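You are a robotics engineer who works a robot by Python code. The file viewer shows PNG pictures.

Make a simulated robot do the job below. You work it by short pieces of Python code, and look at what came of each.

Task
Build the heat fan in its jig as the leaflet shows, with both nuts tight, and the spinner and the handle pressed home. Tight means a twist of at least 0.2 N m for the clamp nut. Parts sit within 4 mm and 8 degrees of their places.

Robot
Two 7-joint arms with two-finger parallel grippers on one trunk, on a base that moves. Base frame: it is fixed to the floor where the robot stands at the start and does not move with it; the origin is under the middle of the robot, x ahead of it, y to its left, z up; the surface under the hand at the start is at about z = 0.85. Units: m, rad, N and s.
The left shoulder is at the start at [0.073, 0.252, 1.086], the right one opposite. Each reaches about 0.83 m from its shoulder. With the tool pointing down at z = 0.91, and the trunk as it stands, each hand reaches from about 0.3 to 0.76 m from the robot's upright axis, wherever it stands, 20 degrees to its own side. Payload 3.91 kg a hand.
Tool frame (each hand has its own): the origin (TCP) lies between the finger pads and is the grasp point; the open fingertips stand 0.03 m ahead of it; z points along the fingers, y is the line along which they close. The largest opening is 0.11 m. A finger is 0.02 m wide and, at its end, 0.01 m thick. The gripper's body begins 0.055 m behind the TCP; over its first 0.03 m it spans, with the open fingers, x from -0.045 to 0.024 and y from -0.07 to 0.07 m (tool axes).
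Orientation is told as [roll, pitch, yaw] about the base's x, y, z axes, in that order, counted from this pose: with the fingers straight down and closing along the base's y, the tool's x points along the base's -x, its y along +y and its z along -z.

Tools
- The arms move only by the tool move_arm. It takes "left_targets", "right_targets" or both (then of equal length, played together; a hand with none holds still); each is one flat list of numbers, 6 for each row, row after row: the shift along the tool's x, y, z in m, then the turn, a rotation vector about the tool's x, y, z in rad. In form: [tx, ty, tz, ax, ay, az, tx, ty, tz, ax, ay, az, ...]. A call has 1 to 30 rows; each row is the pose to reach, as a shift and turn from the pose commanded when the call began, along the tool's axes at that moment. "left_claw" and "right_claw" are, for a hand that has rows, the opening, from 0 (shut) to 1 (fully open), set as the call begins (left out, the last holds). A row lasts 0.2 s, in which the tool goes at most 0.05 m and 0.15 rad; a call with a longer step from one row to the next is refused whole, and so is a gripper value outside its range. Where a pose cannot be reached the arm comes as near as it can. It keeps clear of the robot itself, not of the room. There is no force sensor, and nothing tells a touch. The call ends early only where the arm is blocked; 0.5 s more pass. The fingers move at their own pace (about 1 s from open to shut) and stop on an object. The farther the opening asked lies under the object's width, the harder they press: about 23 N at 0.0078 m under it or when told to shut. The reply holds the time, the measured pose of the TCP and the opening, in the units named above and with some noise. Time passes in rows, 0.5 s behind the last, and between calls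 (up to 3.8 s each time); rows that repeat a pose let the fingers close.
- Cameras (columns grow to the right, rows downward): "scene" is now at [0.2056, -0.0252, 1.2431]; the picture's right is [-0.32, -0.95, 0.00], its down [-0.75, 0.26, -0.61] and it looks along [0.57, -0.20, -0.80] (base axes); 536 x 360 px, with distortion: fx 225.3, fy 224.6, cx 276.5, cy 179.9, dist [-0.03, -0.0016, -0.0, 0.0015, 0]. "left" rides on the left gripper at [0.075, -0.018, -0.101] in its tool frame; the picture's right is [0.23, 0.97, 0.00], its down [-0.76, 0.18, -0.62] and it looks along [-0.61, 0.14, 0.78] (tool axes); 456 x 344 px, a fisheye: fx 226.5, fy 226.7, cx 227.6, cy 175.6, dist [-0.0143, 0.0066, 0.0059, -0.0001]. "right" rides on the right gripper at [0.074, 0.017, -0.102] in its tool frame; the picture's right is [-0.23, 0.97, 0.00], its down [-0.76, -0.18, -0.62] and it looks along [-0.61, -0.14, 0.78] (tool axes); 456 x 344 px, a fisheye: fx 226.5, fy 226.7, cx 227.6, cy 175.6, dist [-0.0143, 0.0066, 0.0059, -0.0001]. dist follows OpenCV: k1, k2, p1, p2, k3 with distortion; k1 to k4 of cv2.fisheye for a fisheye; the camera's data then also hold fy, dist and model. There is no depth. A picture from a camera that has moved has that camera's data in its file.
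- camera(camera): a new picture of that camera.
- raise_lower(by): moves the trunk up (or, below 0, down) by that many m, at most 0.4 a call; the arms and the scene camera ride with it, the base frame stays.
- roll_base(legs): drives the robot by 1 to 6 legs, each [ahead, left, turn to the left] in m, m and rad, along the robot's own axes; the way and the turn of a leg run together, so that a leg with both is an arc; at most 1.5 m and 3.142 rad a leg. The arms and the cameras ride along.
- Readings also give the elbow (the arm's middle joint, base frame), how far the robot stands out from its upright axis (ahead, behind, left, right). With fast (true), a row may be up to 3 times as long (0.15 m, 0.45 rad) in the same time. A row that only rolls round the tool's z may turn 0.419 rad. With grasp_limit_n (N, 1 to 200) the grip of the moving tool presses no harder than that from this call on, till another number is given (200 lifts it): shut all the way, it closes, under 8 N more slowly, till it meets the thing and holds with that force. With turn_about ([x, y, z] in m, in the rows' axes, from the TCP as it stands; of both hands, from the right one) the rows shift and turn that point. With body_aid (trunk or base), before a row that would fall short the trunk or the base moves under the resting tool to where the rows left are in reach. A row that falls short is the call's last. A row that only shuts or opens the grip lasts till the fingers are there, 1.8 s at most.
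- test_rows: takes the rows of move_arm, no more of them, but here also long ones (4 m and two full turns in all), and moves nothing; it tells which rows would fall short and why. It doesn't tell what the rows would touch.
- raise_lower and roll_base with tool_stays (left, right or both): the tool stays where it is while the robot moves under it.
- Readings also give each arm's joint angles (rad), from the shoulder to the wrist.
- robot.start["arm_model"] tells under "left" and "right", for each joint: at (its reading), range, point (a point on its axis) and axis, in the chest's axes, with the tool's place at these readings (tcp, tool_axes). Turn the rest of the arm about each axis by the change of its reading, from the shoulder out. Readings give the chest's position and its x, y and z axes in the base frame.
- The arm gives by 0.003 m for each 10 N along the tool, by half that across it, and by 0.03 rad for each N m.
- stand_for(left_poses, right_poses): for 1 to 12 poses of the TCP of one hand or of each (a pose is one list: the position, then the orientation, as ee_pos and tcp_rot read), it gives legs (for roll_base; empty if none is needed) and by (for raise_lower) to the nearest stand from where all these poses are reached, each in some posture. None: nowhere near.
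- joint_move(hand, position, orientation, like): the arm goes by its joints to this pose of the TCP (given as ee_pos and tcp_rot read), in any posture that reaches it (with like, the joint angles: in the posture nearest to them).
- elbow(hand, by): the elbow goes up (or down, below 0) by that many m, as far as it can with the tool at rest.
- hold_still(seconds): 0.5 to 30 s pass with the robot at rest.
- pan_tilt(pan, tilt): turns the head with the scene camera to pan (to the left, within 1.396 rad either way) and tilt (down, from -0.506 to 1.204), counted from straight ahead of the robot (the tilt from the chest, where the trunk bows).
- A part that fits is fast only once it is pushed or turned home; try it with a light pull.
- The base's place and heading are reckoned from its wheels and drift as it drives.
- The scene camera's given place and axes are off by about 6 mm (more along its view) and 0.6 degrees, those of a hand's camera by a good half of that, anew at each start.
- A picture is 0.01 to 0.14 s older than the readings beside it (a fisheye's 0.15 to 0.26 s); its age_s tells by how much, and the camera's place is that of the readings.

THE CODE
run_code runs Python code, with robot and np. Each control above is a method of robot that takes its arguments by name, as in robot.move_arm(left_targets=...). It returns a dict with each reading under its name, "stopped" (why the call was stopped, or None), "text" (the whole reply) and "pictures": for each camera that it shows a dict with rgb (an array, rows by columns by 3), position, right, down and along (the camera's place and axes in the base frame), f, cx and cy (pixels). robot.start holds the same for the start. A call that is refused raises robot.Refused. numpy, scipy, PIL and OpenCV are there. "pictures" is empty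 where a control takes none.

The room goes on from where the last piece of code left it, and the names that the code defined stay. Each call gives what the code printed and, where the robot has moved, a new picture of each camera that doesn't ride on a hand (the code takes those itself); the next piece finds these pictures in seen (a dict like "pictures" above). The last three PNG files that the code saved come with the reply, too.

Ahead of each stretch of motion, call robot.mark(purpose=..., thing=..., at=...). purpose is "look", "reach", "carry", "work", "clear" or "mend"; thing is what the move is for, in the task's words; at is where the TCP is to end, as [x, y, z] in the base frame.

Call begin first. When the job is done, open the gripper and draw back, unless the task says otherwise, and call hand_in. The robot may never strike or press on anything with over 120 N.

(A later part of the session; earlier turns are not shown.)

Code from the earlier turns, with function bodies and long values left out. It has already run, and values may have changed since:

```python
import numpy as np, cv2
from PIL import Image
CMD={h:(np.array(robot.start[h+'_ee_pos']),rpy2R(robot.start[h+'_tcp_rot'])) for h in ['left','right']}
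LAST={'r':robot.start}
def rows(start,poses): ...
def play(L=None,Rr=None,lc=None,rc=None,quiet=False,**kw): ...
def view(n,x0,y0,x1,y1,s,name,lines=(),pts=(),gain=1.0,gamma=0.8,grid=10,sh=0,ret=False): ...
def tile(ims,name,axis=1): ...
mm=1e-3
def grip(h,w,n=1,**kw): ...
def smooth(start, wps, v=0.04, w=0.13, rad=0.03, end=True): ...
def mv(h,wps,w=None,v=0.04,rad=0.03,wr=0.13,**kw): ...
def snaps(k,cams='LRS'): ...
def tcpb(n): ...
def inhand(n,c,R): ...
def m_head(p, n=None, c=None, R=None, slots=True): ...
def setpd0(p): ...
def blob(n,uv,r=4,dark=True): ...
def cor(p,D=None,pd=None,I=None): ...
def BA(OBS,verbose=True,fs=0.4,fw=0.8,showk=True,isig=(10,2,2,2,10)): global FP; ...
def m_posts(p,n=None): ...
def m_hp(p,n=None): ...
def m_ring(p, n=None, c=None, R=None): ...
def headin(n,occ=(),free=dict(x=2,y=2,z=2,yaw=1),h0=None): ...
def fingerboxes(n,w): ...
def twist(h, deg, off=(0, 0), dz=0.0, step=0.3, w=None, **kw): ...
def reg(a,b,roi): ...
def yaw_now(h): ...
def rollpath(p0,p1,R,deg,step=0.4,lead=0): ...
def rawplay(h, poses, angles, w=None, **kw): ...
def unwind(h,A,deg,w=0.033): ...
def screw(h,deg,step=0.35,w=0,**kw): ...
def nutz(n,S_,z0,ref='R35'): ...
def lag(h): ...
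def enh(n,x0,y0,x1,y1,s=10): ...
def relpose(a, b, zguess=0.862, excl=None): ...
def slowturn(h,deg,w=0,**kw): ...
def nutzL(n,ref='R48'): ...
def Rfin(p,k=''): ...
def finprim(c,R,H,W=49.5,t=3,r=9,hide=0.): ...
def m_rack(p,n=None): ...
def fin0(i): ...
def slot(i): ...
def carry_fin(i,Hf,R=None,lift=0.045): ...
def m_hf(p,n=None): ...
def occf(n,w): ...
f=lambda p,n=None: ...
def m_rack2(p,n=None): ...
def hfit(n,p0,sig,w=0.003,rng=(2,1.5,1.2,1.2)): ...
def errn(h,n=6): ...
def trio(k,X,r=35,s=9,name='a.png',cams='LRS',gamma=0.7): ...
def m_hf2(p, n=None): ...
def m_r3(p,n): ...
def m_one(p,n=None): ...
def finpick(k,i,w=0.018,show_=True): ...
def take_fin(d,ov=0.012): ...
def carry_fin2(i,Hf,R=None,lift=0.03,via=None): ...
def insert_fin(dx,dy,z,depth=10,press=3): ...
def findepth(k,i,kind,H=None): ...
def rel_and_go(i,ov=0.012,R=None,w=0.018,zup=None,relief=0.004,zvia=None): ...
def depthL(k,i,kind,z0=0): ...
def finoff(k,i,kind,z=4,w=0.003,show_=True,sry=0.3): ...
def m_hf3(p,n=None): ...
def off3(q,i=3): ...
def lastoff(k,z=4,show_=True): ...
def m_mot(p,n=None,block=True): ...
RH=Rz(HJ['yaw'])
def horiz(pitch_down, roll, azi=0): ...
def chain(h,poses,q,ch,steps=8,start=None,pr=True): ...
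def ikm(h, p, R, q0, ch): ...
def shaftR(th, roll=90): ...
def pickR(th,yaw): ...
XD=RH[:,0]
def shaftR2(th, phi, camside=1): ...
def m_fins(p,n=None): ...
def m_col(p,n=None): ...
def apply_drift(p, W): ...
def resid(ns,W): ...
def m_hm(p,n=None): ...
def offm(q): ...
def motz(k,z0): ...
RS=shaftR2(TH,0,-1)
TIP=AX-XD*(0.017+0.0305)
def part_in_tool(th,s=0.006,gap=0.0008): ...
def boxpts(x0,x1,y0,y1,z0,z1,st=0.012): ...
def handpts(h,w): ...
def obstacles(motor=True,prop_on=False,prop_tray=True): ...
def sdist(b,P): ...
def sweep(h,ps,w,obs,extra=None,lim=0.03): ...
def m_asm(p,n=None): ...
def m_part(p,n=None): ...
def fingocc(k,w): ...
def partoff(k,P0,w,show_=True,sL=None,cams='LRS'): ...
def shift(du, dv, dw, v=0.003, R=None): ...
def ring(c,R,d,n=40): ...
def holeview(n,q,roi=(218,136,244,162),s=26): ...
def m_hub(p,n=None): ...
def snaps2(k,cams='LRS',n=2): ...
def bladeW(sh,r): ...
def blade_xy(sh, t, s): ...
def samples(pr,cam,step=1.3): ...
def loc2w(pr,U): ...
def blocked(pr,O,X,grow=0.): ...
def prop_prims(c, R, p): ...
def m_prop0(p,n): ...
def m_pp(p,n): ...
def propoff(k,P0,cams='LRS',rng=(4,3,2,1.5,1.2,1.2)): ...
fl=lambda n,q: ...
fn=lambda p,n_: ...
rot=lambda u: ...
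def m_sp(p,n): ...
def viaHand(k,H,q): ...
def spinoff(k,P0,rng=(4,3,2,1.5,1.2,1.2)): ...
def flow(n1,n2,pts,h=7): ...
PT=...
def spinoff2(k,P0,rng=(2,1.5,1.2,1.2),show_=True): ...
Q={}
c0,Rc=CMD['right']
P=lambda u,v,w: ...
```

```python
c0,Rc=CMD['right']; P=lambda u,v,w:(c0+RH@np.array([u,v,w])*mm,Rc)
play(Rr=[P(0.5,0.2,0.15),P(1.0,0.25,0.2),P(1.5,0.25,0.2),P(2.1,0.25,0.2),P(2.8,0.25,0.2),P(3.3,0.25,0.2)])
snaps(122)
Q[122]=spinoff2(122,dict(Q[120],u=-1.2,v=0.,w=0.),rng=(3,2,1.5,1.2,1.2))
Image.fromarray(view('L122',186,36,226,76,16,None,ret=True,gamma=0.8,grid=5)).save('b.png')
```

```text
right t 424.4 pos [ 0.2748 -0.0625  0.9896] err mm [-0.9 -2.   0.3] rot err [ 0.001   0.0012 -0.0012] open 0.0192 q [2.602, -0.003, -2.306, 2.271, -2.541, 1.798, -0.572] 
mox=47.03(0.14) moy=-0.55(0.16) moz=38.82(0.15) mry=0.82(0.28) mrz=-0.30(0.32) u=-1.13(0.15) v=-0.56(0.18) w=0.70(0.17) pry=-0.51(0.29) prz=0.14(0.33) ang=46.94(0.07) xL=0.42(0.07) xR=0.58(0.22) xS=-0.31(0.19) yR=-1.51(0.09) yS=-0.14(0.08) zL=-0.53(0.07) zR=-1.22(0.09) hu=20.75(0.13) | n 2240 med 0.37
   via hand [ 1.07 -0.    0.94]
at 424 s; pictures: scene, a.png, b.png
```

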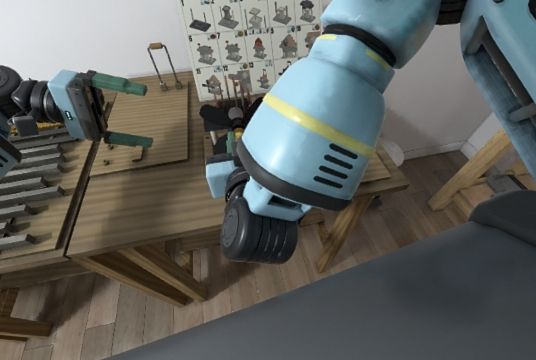

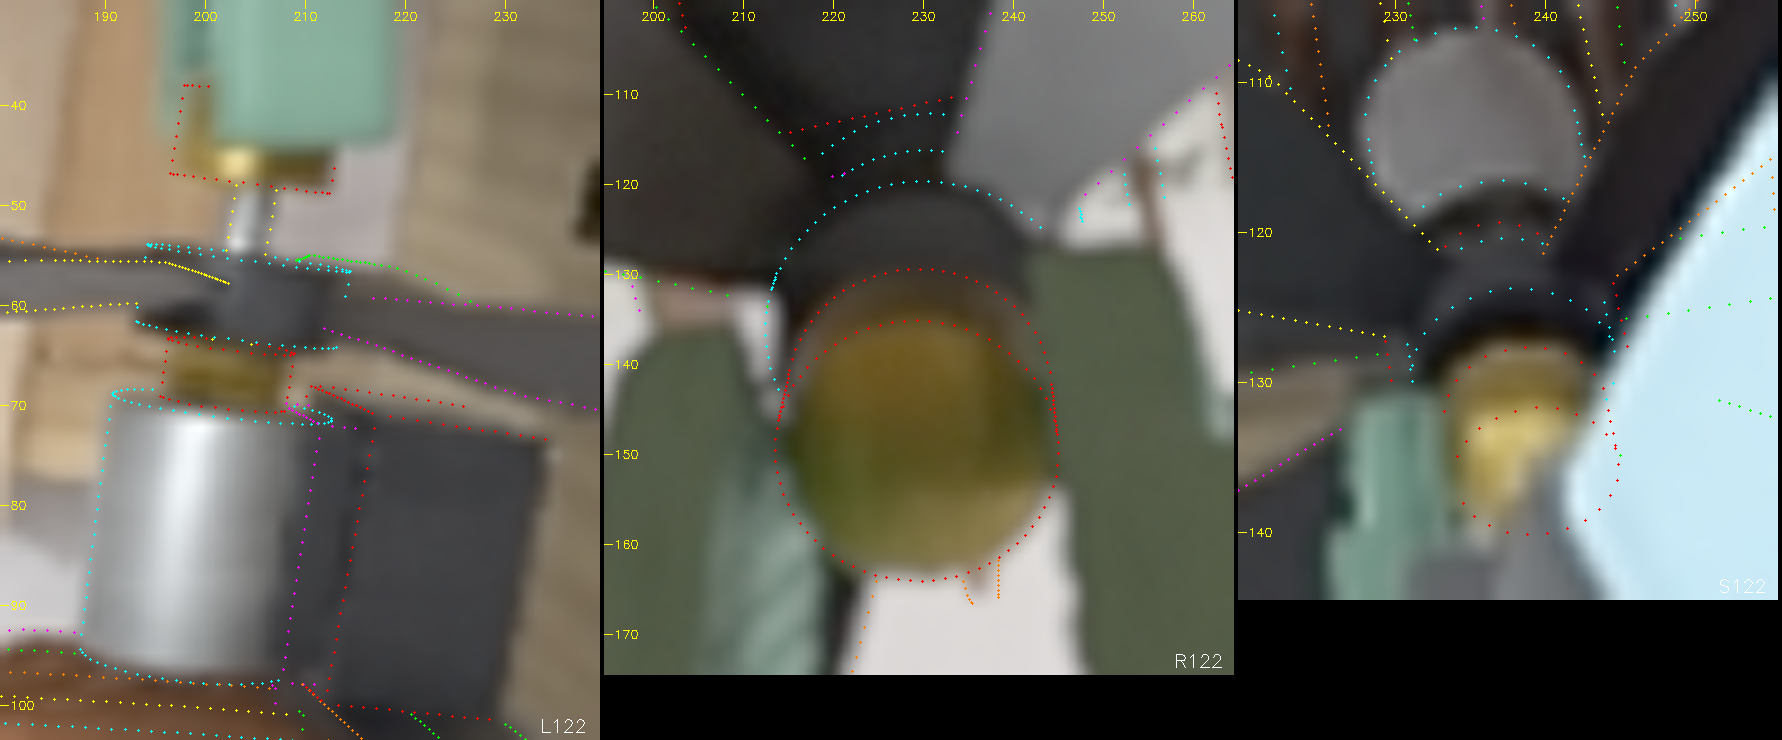

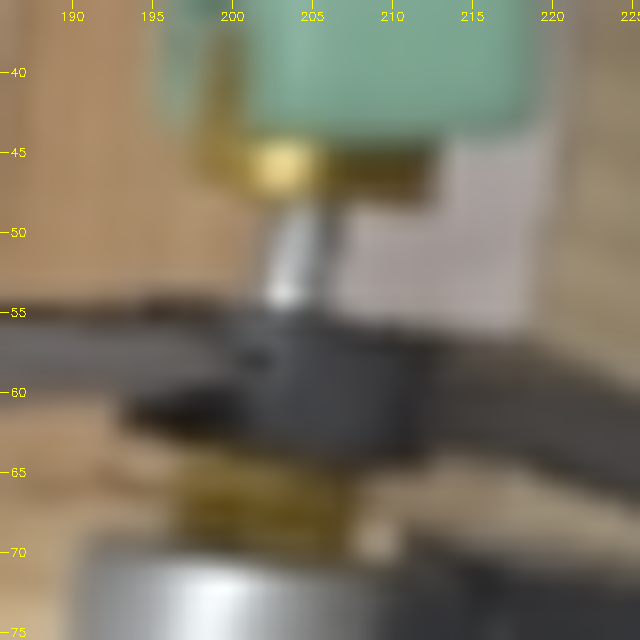

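```python
c0,Rc=CMD['right']; P=lambda u,v,w:(c0+RH@np.array([u,v,w])*mm,Rc)
robot.mark(purpose='work',thing='spinner',at=[float(v) for v in c0+XD*0.011])
mv('right',[P(8,0.3,-0.3)+(0.002,)])
snaps(123)
Q[123]=spinoff2(123,dict(Q[122],u=-8,v=0.,w=0.3),rng=(4,3,2,1.5,1.2,1.2))
Image.fromarray(view('L123',186,36,226,76,16,None,ret=True,gamma=0.8,grid=5)).save('b.png')
```

```text
right t 425.6 pos [ 0.2829 -0.0626  0.989 ] err mm [-0.8 -1.5 -0. ] rot err [ 0.0007  0.0002 -0.0002] open 0.0192 q [2.602, 0.003, -2.316, 2.253, -2.553, 1.777, -0.579] 
mox=47.00(0.14) moy=-0.65(0.16) moz=38.87(0.14) mry=0.45(0.29) mrz=-0.48(0.32) u=-10.09(0.16) v=-0.90(0.13) w=0.41(0.14) pry=-0.32(0.31) prz=-0.01(0.33) ang=46.74(0.06) xL=0.26(0.07) xR=-0.14(0.22) xS=-1.25(0.20) yR=-1.10(0.08) yS=-0.05(0.08) zL=-0.22(0.07) zR=-1.08(0.08) hu=21.02(0.14) | n 2175 med 0.33
   via hand [ 9.88 -0.16  0.51]
at 426 s; pictures: scene, a.png, b.png
```

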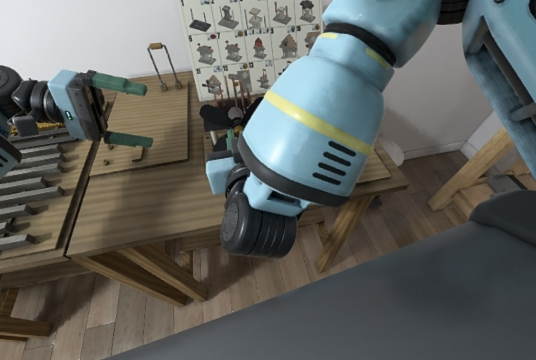

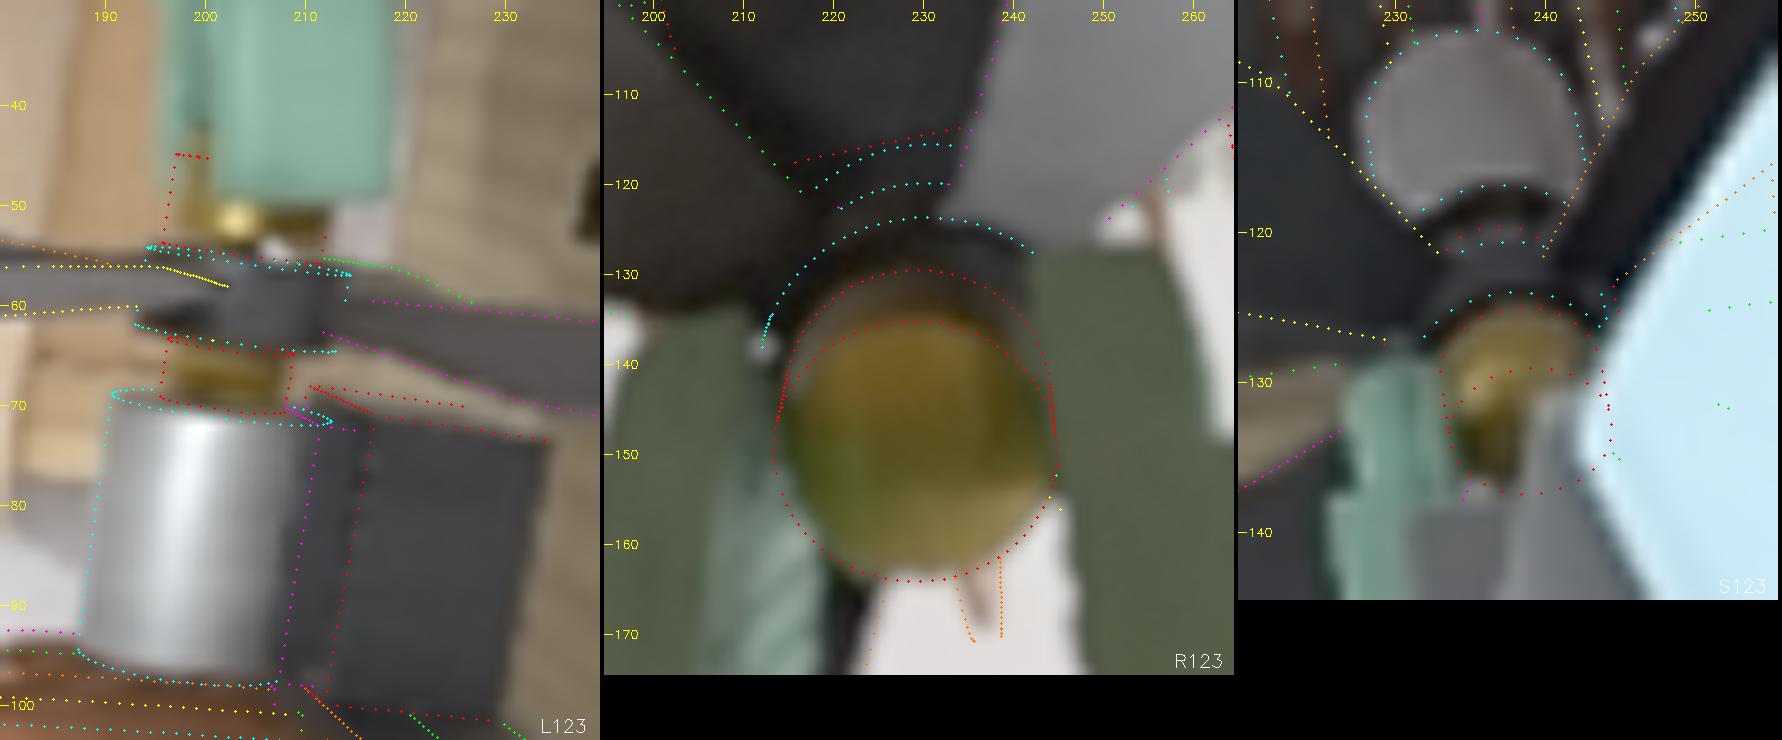

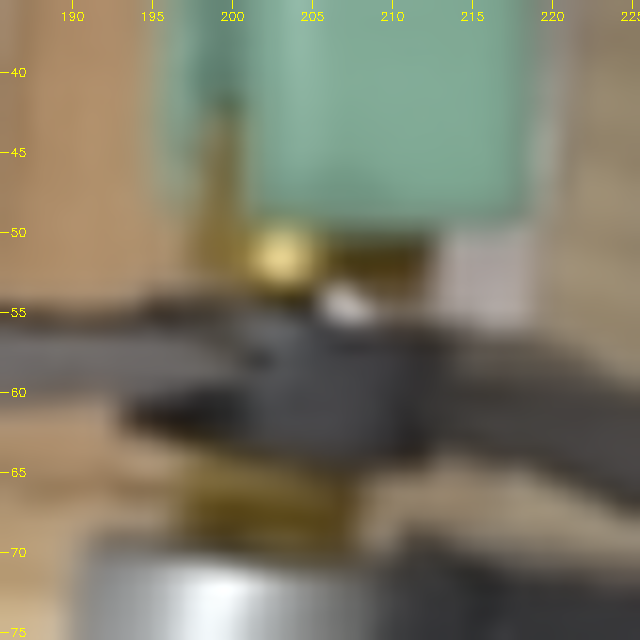

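```python
c0,Rc=CMD['right']; P=lambda u,v,w:(c0+RH@np.array([u,v,w])*mm,Rc)
ps=smooth(CMD['right'],[P(10,0.3,0)+(0.002,)]); play(Rr=ps+[ps[-1]]*2)
snaps(124)
Q[124]=spinoff2(124,dict(Q[123],u=-11,hu=21.5,mry=1.5,mox=46.6),rng=(3,2,1.5,1.2,1.2))
tile([view('L%d'%k,186,36,226,76,16,None,ret=True,gamma=0.8,grid=5) for k in (123,124)],'b.png')
```

```text
right t 427.3 pos [ 0.2876 -0.0629  0.9907] err mm [-6.  -0.9  1.7] rot err [ 0.     -0.0058 -0.0002] open 0.0196 q [2.604, 0.007, -2.323, 2.238, -2.562, 1.759, -0.59] 
mox=46.10(0.14) moy=-0.34(0.17) moz=39.66(0.15) mry=2.18(0.30) mrz=-0.65(0.36) u=-10.21(0.17) v=-0.57(0.16) w=0.08(0.15) pry=-0.57(0.32) prz=0.31(0.37) ang=46.82(0.06) xL=2.50(0.08) xR=1.02(0.24) xS=2.18(0.22) yR=-0.38(0.09) yS=-0.28(0.08) zL=0.87(0.07) zR=-0.97(0.08) hu=21.26(0.14) | n 2079 med 0.37
   via hand [12.39  0.05  0.44]
at 427 s; pictures: scene, a.png, b.png
```

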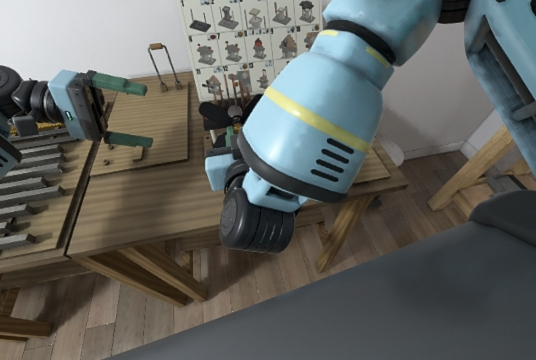

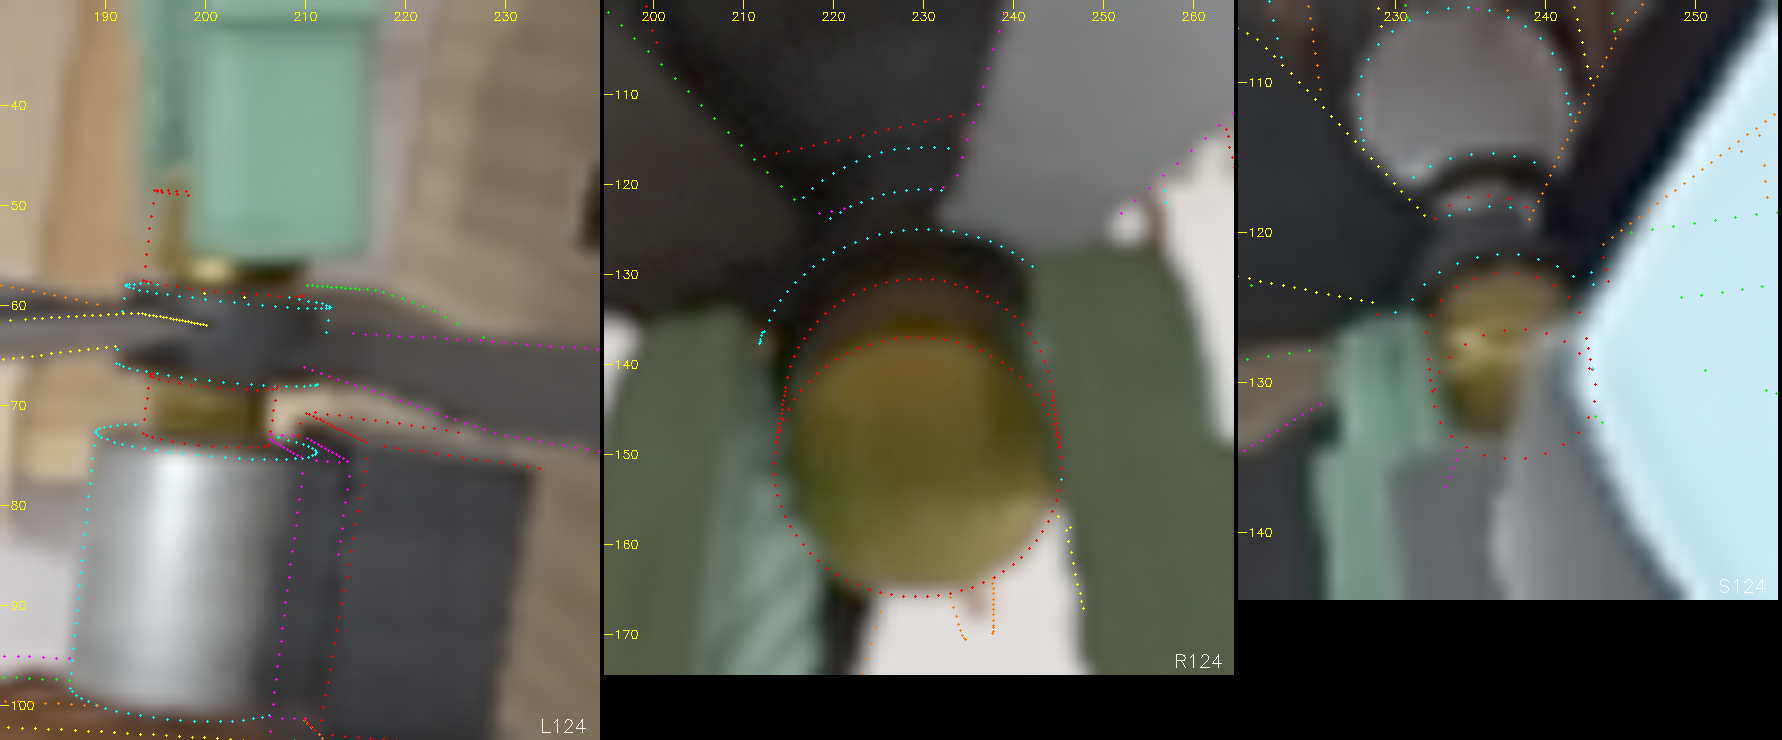

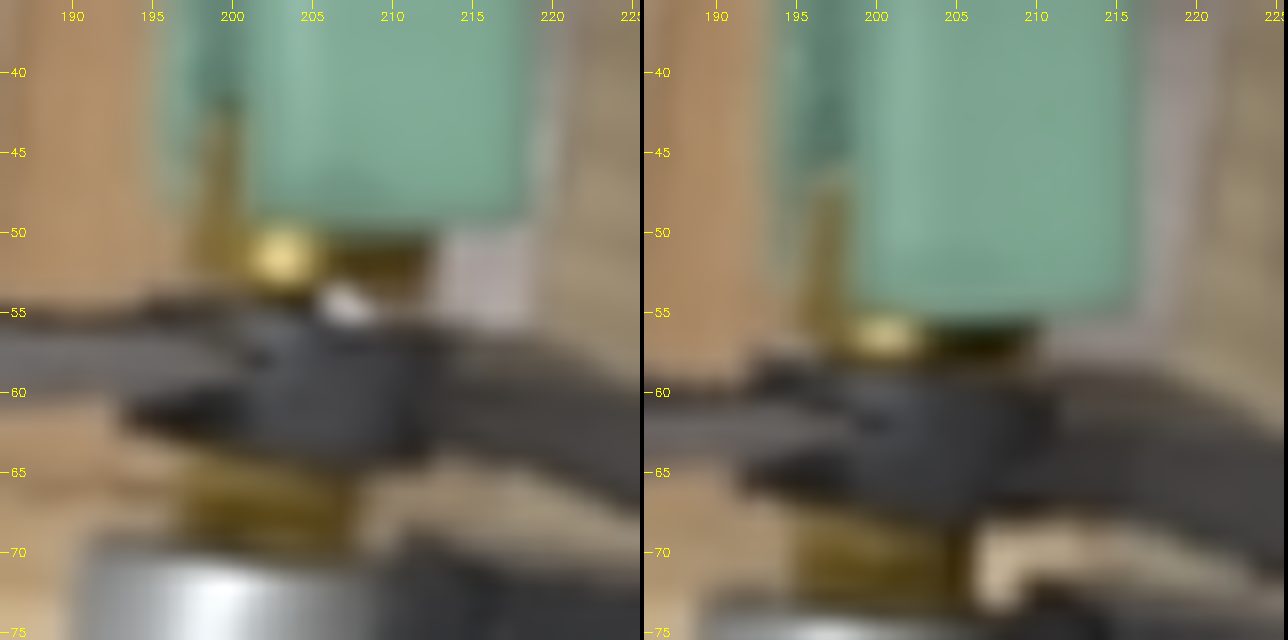

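```python
c0,Rc=CMD['right']; P=lambda u,v,w:(c0+RH@np.array([u,v,w])*mm,Rc)
ps=smooth(CMD['right'],[P(-10,0,-0.3)+(0.003,)]); play(Rr=ps+[ps[-1]])
snaps(125)
Q[125]=spinoff2(125,dict(Q[123],u=-9.5,hu=21.2,mry=0.4,mox=47.2),rng=(3,2,1.5,1.2,1.2))
tile([view('L%d'%k,186,36,226,76,16,None,ret=True,gamma=0.8,grid=5) for k in (124,125)],'b.png')
```

```text
right t 428.6 pos [ 0.2838 -0.0617  0.989 ] err mm [ 0.1 -0.9  0.3] rot err [ 0.0003 -0.0018 -0.0012] open 0.0192 q [2.601, 0.003, -2.318, 2.248, -2.555, 1.775, -0.581] 
mox=47.01(0.14) moy=-0.70(0.17) moz=39.26(0.14) mry=0.61(0.30) mrz=-0.54(0.34) u=-10.48(0.16) v=-0.86(0.14) w=1.29(0.15) pry=0.23(0.31) prz=0.01(0.35) ang=46.89(0.06) xL=0.46(0.07) xR=-0.85(0.22) xS=-1.43(0.20) yR=0.11(0.08) yS=0.06(0.08) zL=-0.82(0.07) zR=-1.13(0.09) hu=21.12(0.14) | n 2155 med 0.35
   via hand [11.09  0.09  0.31]
at 429 s; pictures: scene, a.png, b.png
```

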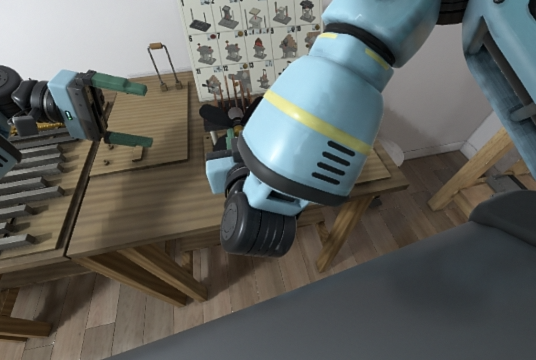

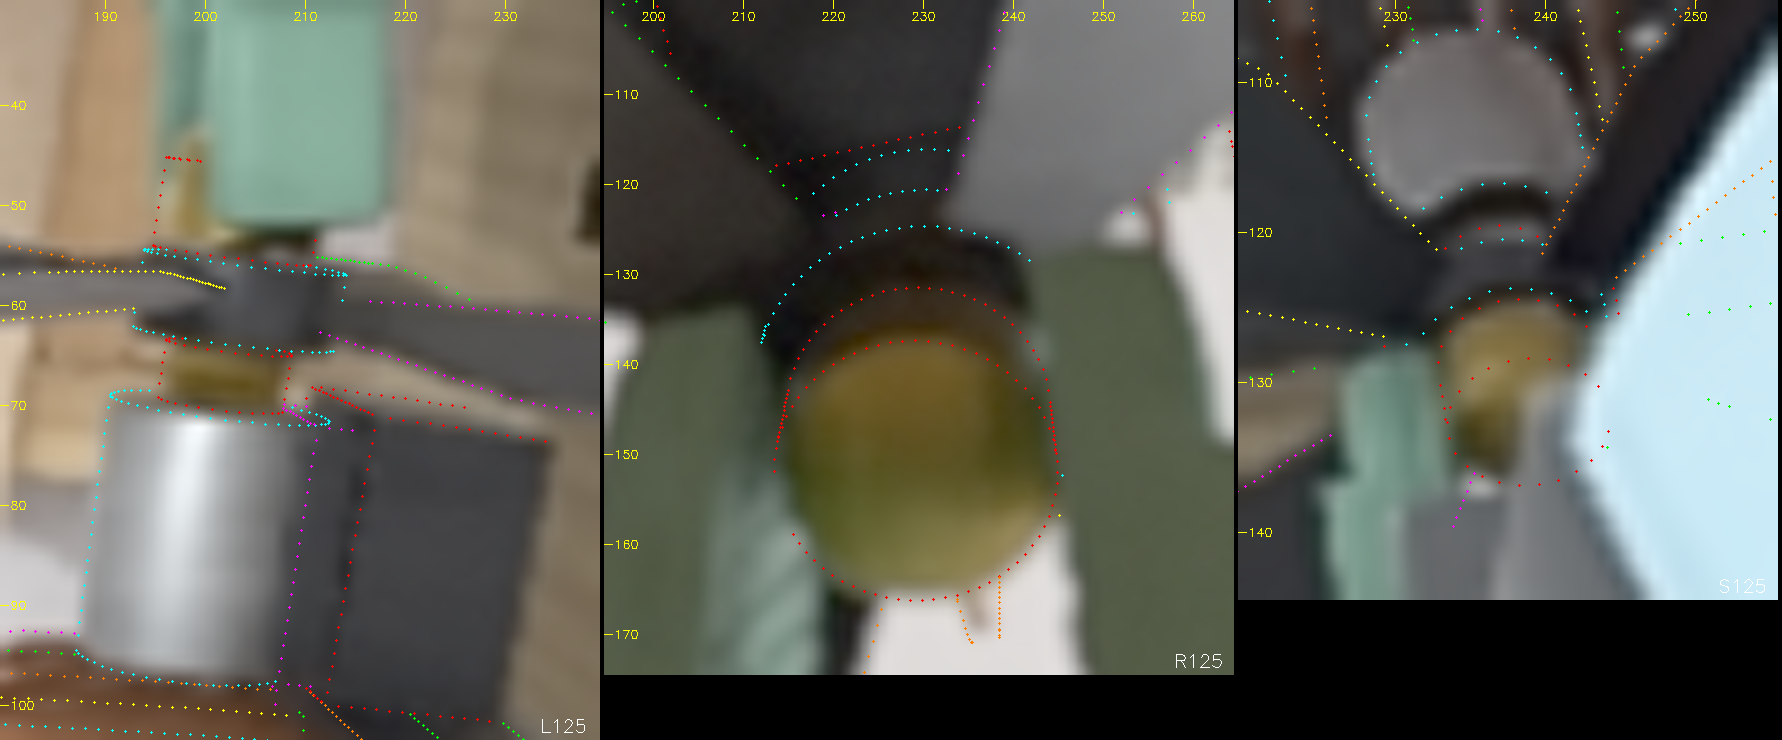

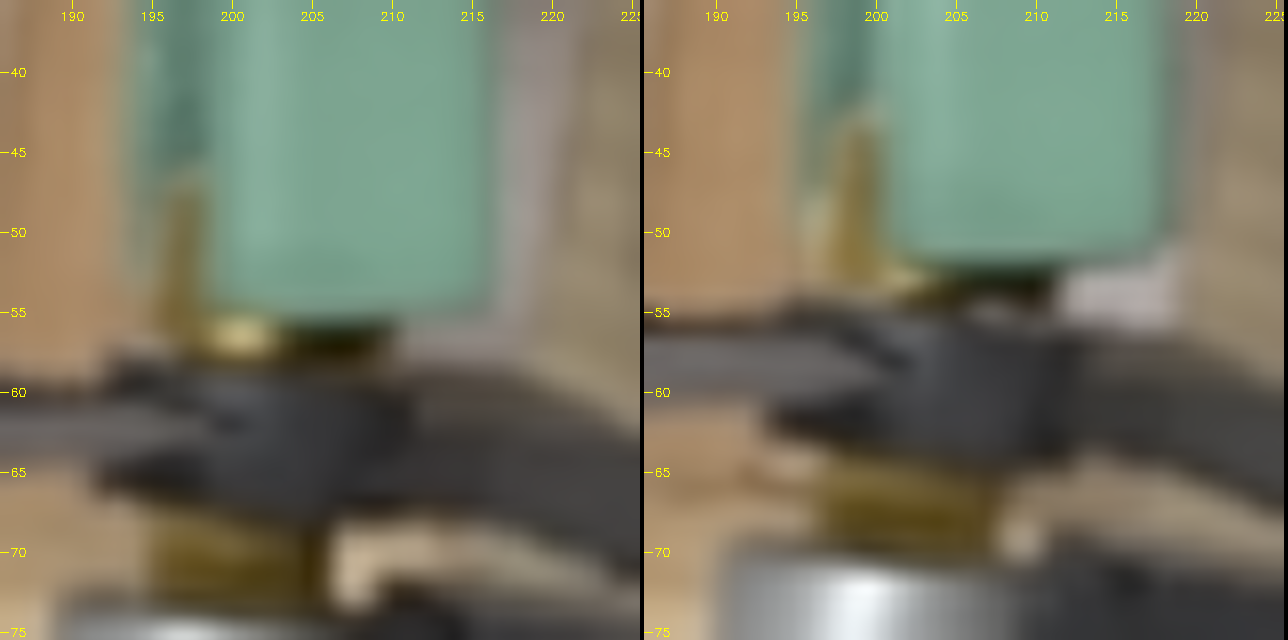

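```python
c0,Rc=CMD['right']; P=lambda u,v,w:(c0+RH@np.array([u,v,w])*mm,Rc)
play(Rr=[P(-1.5,0,-0.2),P(-3,0,-0.3),P(-3.5,0,-0.3),P(-3.5,0,-0.3)])
snaps(126)
Q[126]=spinoff2(126,dict(Q[123],u=-9,hu=21.2,mry=0.4,mox=47.4),rng=(3,2,1.5,1.2,1.2))
tile([view('L%d'%k,186,36,226,76,16,None,ret=True,gamma=0.8,grid=5) for k in (125,126)],'b.png')
```

```text
right t 429.5 pos [ 0.2813 -0.0629  0.9884] err mm [ 1.1 -2.4 -0. ] rot err [ 0.0007 -0.0018 -0.0012] open 0.0192 q [2.599, 0.0, -2.316, 2.251, -2.553, 1.78, -0.579] 
mox=47.59(0.14) moy=-0.66(0.16) moz=39.04(0.15) mry=0.17(0.29) mrz=-0.55(0.33) u=-9.49(0.18) v=-0.91(0.14) w=0.81(0.15) pry=-0.22(0.31) prz=0.04(0.34) ang=46.93(0.06) xL=0.29(0.07) xR=-1.06(0.22) xS=-1.65(0.20) yR=-0.53(0.08) yS=0.20(0.08) zL=-0.27(0.07) zR=-1.01(0.08) hu=20.75(0.13) | n 2172 med 0.34
   via hand [10.64  0.02 -0.01]
at 430 s; pictures: scene, a.png, b.png
```

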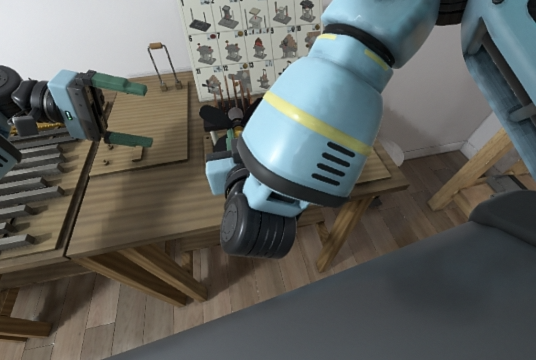

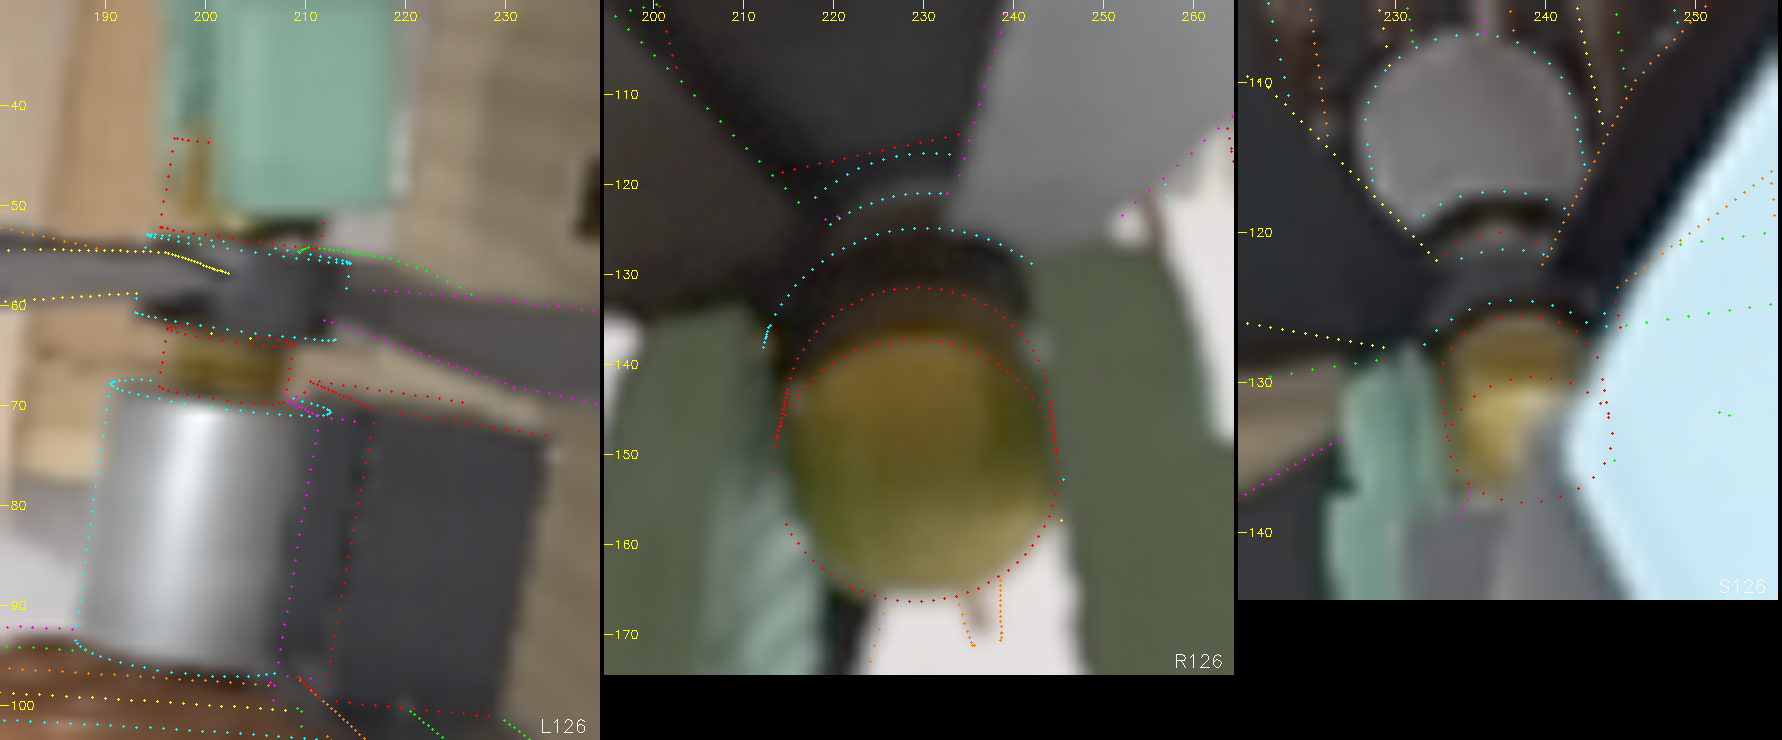

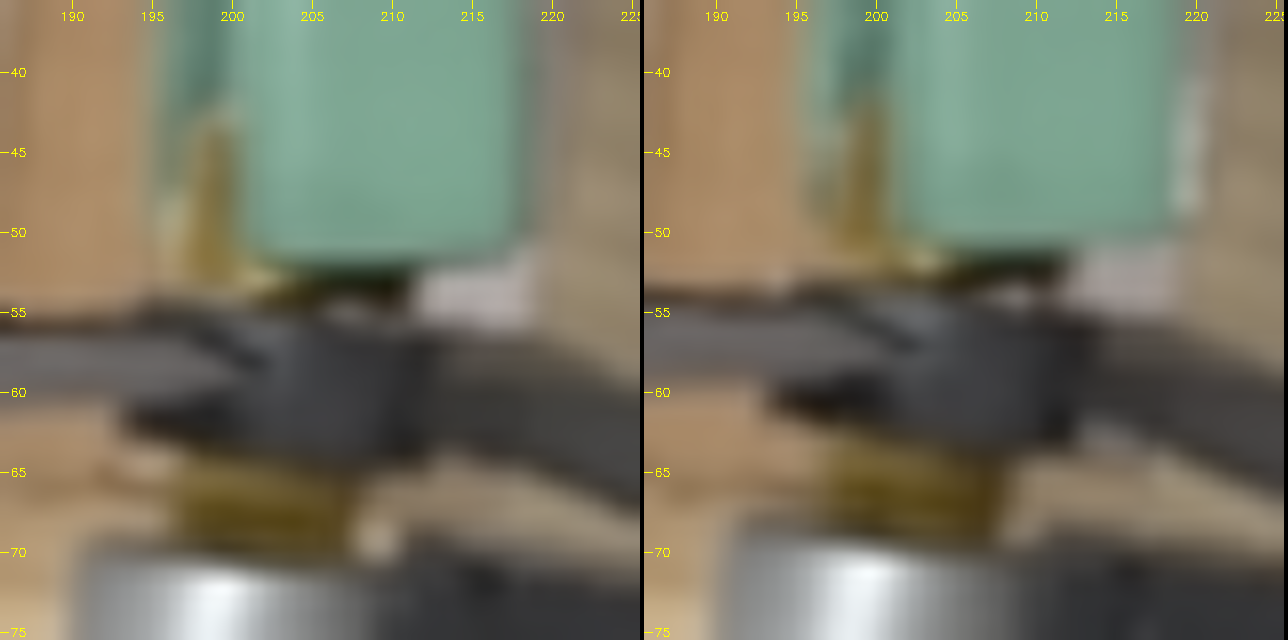

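```python
c0,Rc=CMD['right']; P=lambda u,v,w:(c0+RH@np.array([u,v,w])*mm,Rc)
play(Rr=[P(-1.5,0.3,-0.1),P(-3,0.4,-0.2),P(-3,0.4,-0.2),P(-3,0.4,-0.2)])
snaps(127)
Q[127]=spinoff2(127,dict(Q[126],u=-9),rng=(3,2,1.5,1.2,1.2),show_=False)
tile([view('L%d'%k,186,30,226,76,15,None,ret=True,gamma=0.8,grid=5) for k in (125,126,127)],'b.png')
flow('L125','L127',PT)
```

```text
right t 430.4 pos [ 0.2766 -0.0613  0.9882] err mm [-0.7 -1.6 -0. ] rot err [0.0015 0.0011 0.0027] open 0.0192 q [2.597, -0.003, -2.309, 2.264, -2.546, 1.794, -0.572] 
mox=47.27(0.15) moy=-0.55(0.16) moz=38.89(0.15) mry=-0.76(0.30) mrz=-0.99(0.32) u=-10.07(0.16) v=-1.04(0.13) w=3.37(0.15) pry=0.86(0.32) prz=0.04(0.33) ang=47.08(0.06) xL=0.40(0.07) xR=-3.55(0.24) xS=-0.85(0.19) yR=-0.39(0.09) yS=0.06(0.08) zL=-0.24(0.07) zR=-1.38(0.08) hu=20.73(0.15) | n 2208 med 0.35
   via hand [7.46 0.28 0.91]
L125 L127 fin top (0.00,0.00) 1.00; motor (0.00,-0.25) 0.99; boss (0.00,-0.12) 0.99; nut (0.00,0.25) 0.99; ledge (-0.25,0.25) 1.00; sleeve foot (-0.12,0.25) 1.00; base (-0.12,0.00) 1.00; jig screw (-0.12,0.12) 0.99; jig corner (0.12,0.38) 0.99; bench (0.12,-1.00) 0.98
at 430 s; pictures: scene, b.png
```

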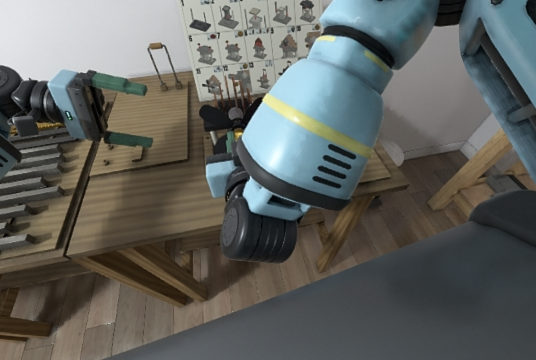

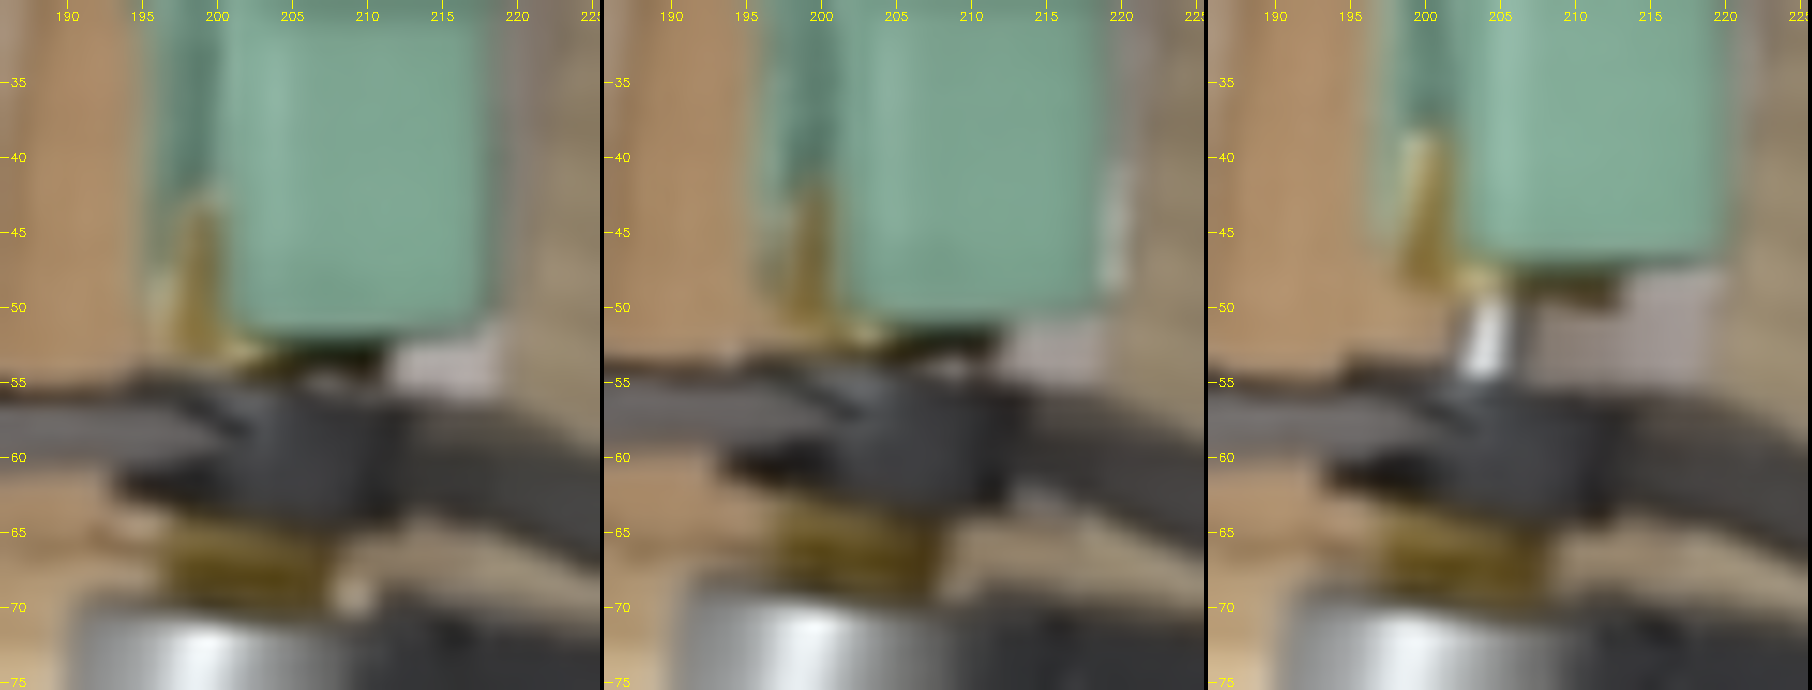

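```python
c0,Rc=CMD['right']; P=lambda u,v,w:(c0+RH@np.array([u,v,w])*mm,Rc)
robot.mark(purpose='mend',thing='spinner',at=[float(v) for v in P(9.5,0,0)[0]])
mv('right',[P(9.5,0,0.2)+(0.003,)])
snaps(128,'LR')
c0,Rc=CMD['right']
robot.mark(purpose='work',thing='spinner',at=[float(v) for v in TIP-RS@np.array([0,0,0.03])])
tp=TIP-XD*0.0046+[0,0,0.0012]-RS@np.array([0,0,0.030])-RH@np.array([0,-0.0016,0.0003])
print('offset to press pose',RH.T@(tp-c0)*1e3)
ps=[P(0,0,0)]*3; ps+=smooth(ps[-1],[(tp-XD*0.006,Rc,0.012)])
r=robot.test_rows(right_targets=rows(CMD['right'],ps)); print(r['text'])
tile([view('L%d'%k,186,30,226,76,15,None,ret=True,gamma=0.8,grid=5) for k in (125,128)],'b.png')
```

```text
right t 431.5 pos [ 0.2848 -0.0628  0.9889] err mm [-1.9 -2.   0.5] rot err [ 0.0011  0.0001 -0.0003] open 0.0192 q [2.601, 0.005, -2.318, 2.246, -2.557, 1.768, -0.585] 
offset to press pose [-15.3292  -0.1436   5.3814]
every row is in reach
at 432 s; pictures: scene, b.png
```

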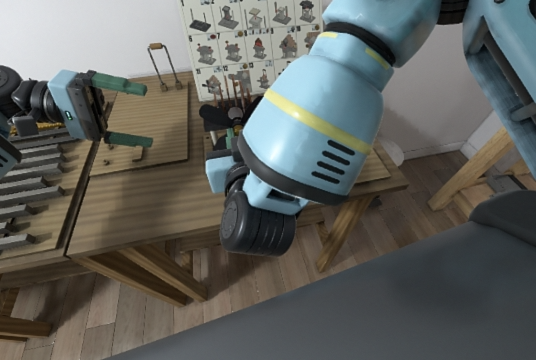

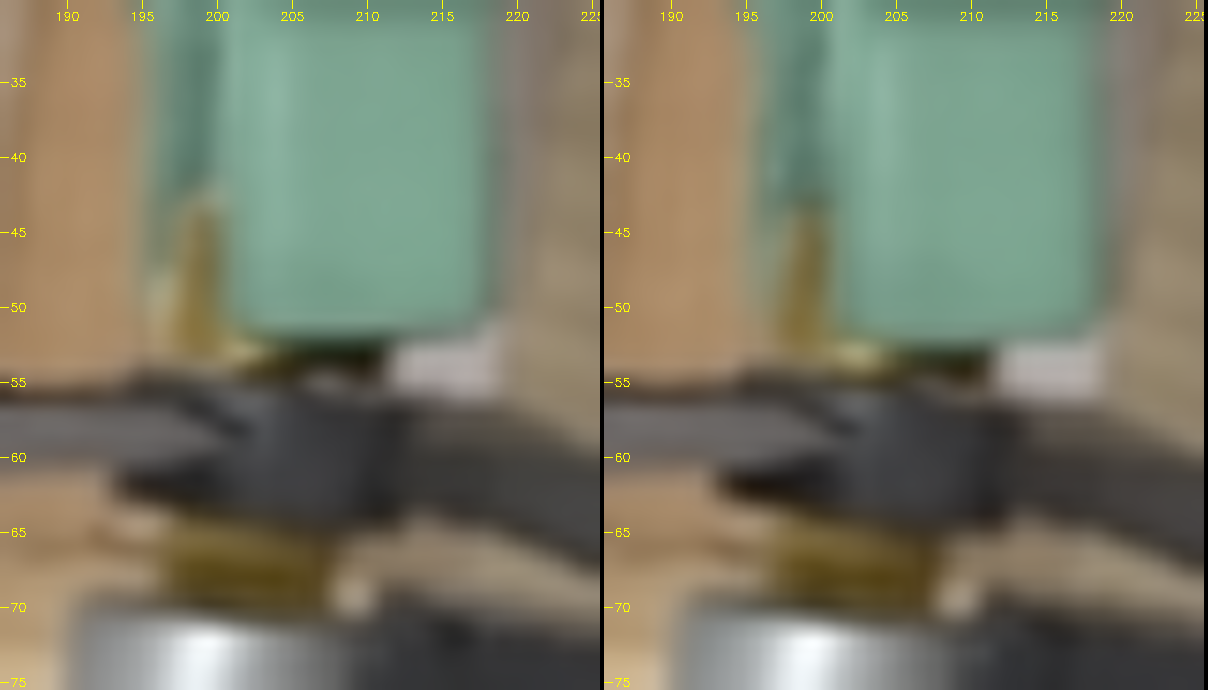

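```python
c0,Rc=CMD['right']; P=lambda u,v,w:(c0+RH@np.array([u,v,w])*mm,Rc)
ps=[P(0,0,0)]*3; ps+=smooth(ps[-1],[P(-22,0,3.6)+(0.012,)])
play(Rr=ps,rc=0.030/0.11,quiet=True)
snaps(129,'LR')
grip('right',0.0,1)
snaps(130)
tile([view('L%d'%k,184,24,228,76,14,None,ret=True,gamma=0.8,grid=5) for k in (129,130)]+[view('R129',195,100,265,175,9,None,ret=True,gamma=0.5)],'b.png')
```

```text
right t 434.1 pos [ 0.2654 -0.0597  0.9918] err mm [ 0.5 -1.4 -0.2] rot err [ 0.0011  0.0001 -0.0003] open 0.0001 q [2.601, -0.014, -2.286, 2.293, -2.522, 1.829, -0.564]
at 434 s; pictures: scene, b.png
```

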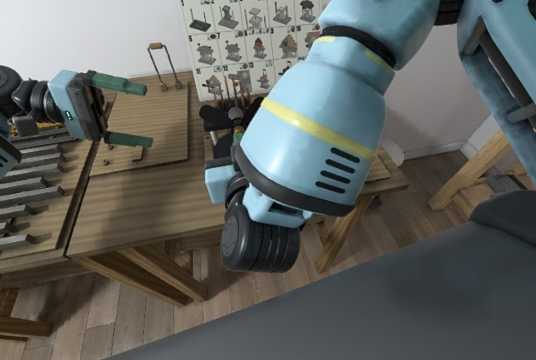

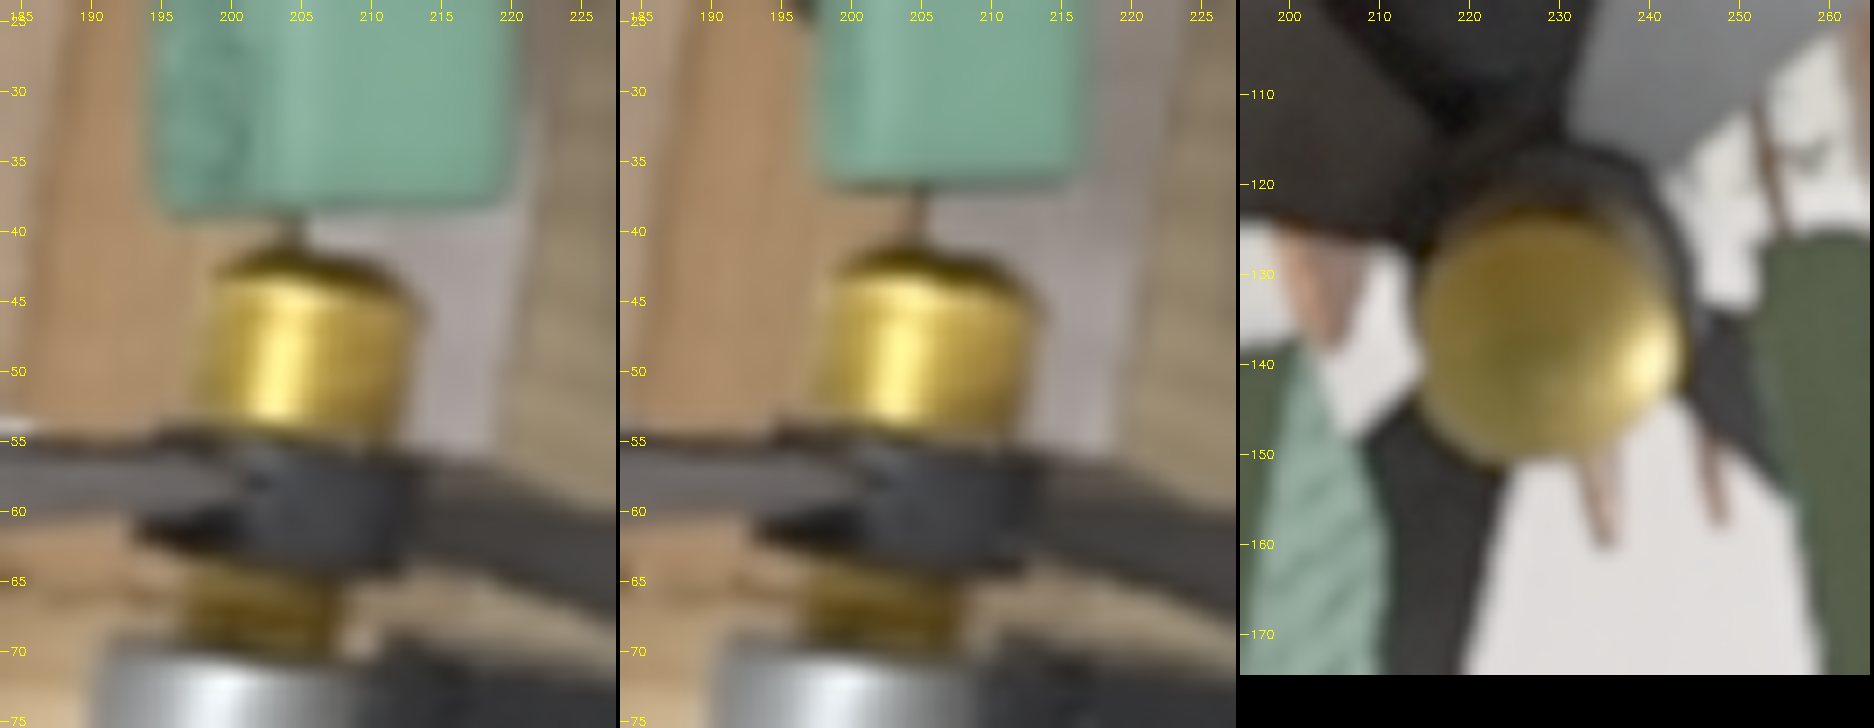

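```python
c0,Rc=CMD['right']; P=lambda u,v,w:(c0+RH@np.array([u,v,w])*mm,Rc)
ps=smooth(CMD['right'],[P(5.5,0,1.3)+(0.004,),P(19,0,1.3)+(0.003,)],rad=0.001); play(Rr=ps+[ps[-1]]*2)
snaps(131)
tile([view('L%d'%k,184,24,228,86,12,None,ret=True,gamma=0.8,grid=5) for k in (130,131)]+[view('L131',140,20,340,190,4,None,ret=True,gamma=0.7,grid=20)],'b.png')
flow('L130','L131',PT)
print(LAST['r']['text'])
```

```text
right t 436.0 pos [ 0.2762 -0.0614  0.9985] err mm [-7.6 -1.   5.2] rot err [ 0.0008 -0.0119 -0.0024] open 0.0001 q [2.615, 0.003, -2.299, 2.267, -2.543, 1.792, -0.585] 
L130 L131 fin top (-0.75,3.00) 0.88; motor (-1.38,3.00) 0.84; boss (-3.00,3.00) 0.68; nut (-1.12,3.00) 0.84; ledge (-0.62,3.00) 0.89; sleeve foot (-0.25,2.00) 0.99; base (-0.75,0.88) 1.00; jig screw (0.25,1.75) 0.95; jig corner (-0.12,2.75) 0.86; bench (1.25,-2.12) 0.50
time_s: 436.0
left_ee_pos: [0.3808, 0.116, 1.0173]
left_tcp_rot: [-1.254, -0.001, -0.242]
left_opening: 0.1095
left_joint angles: [1.775, 0.564, -1.096, 1.136, 2.421, -1.398, 0.234]
left_elbow: [0.1439, 0.4058, 1.0346]
right_ee_pos: [0.2762, -0.0614, 0.9985]
right_tcp_rot: [0.013, -1.408, -0.126]
right_opening: 0.0001
right_joint angles: [2.615, 0.003, -2.299, 2.267, -2.543, 1.792, -0.585]
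right_elbow: [0.1547, -0.2316, 1.2639]
right joints allow a turn about the tool's z of: [4.014, -0.873]
trunk travel left (down, up): [-0.373, 0.142]
robot x, y, heading: [-0.2188, -0.0011, -0.001]
stands out: [0.69, 0.302, 0.485, 0.32]
chest position: [-0.1622, -0.0014, 1.1201]
chest axes: [[0.8754, 0.0005, -0.4834], [-0.0006, 1.0, 0.0], [0.4834, 0.0003, 0.8754]]
head pan, tilt: [-0.328, 0.92]
at 436 s; pictures: scene, b.png
```

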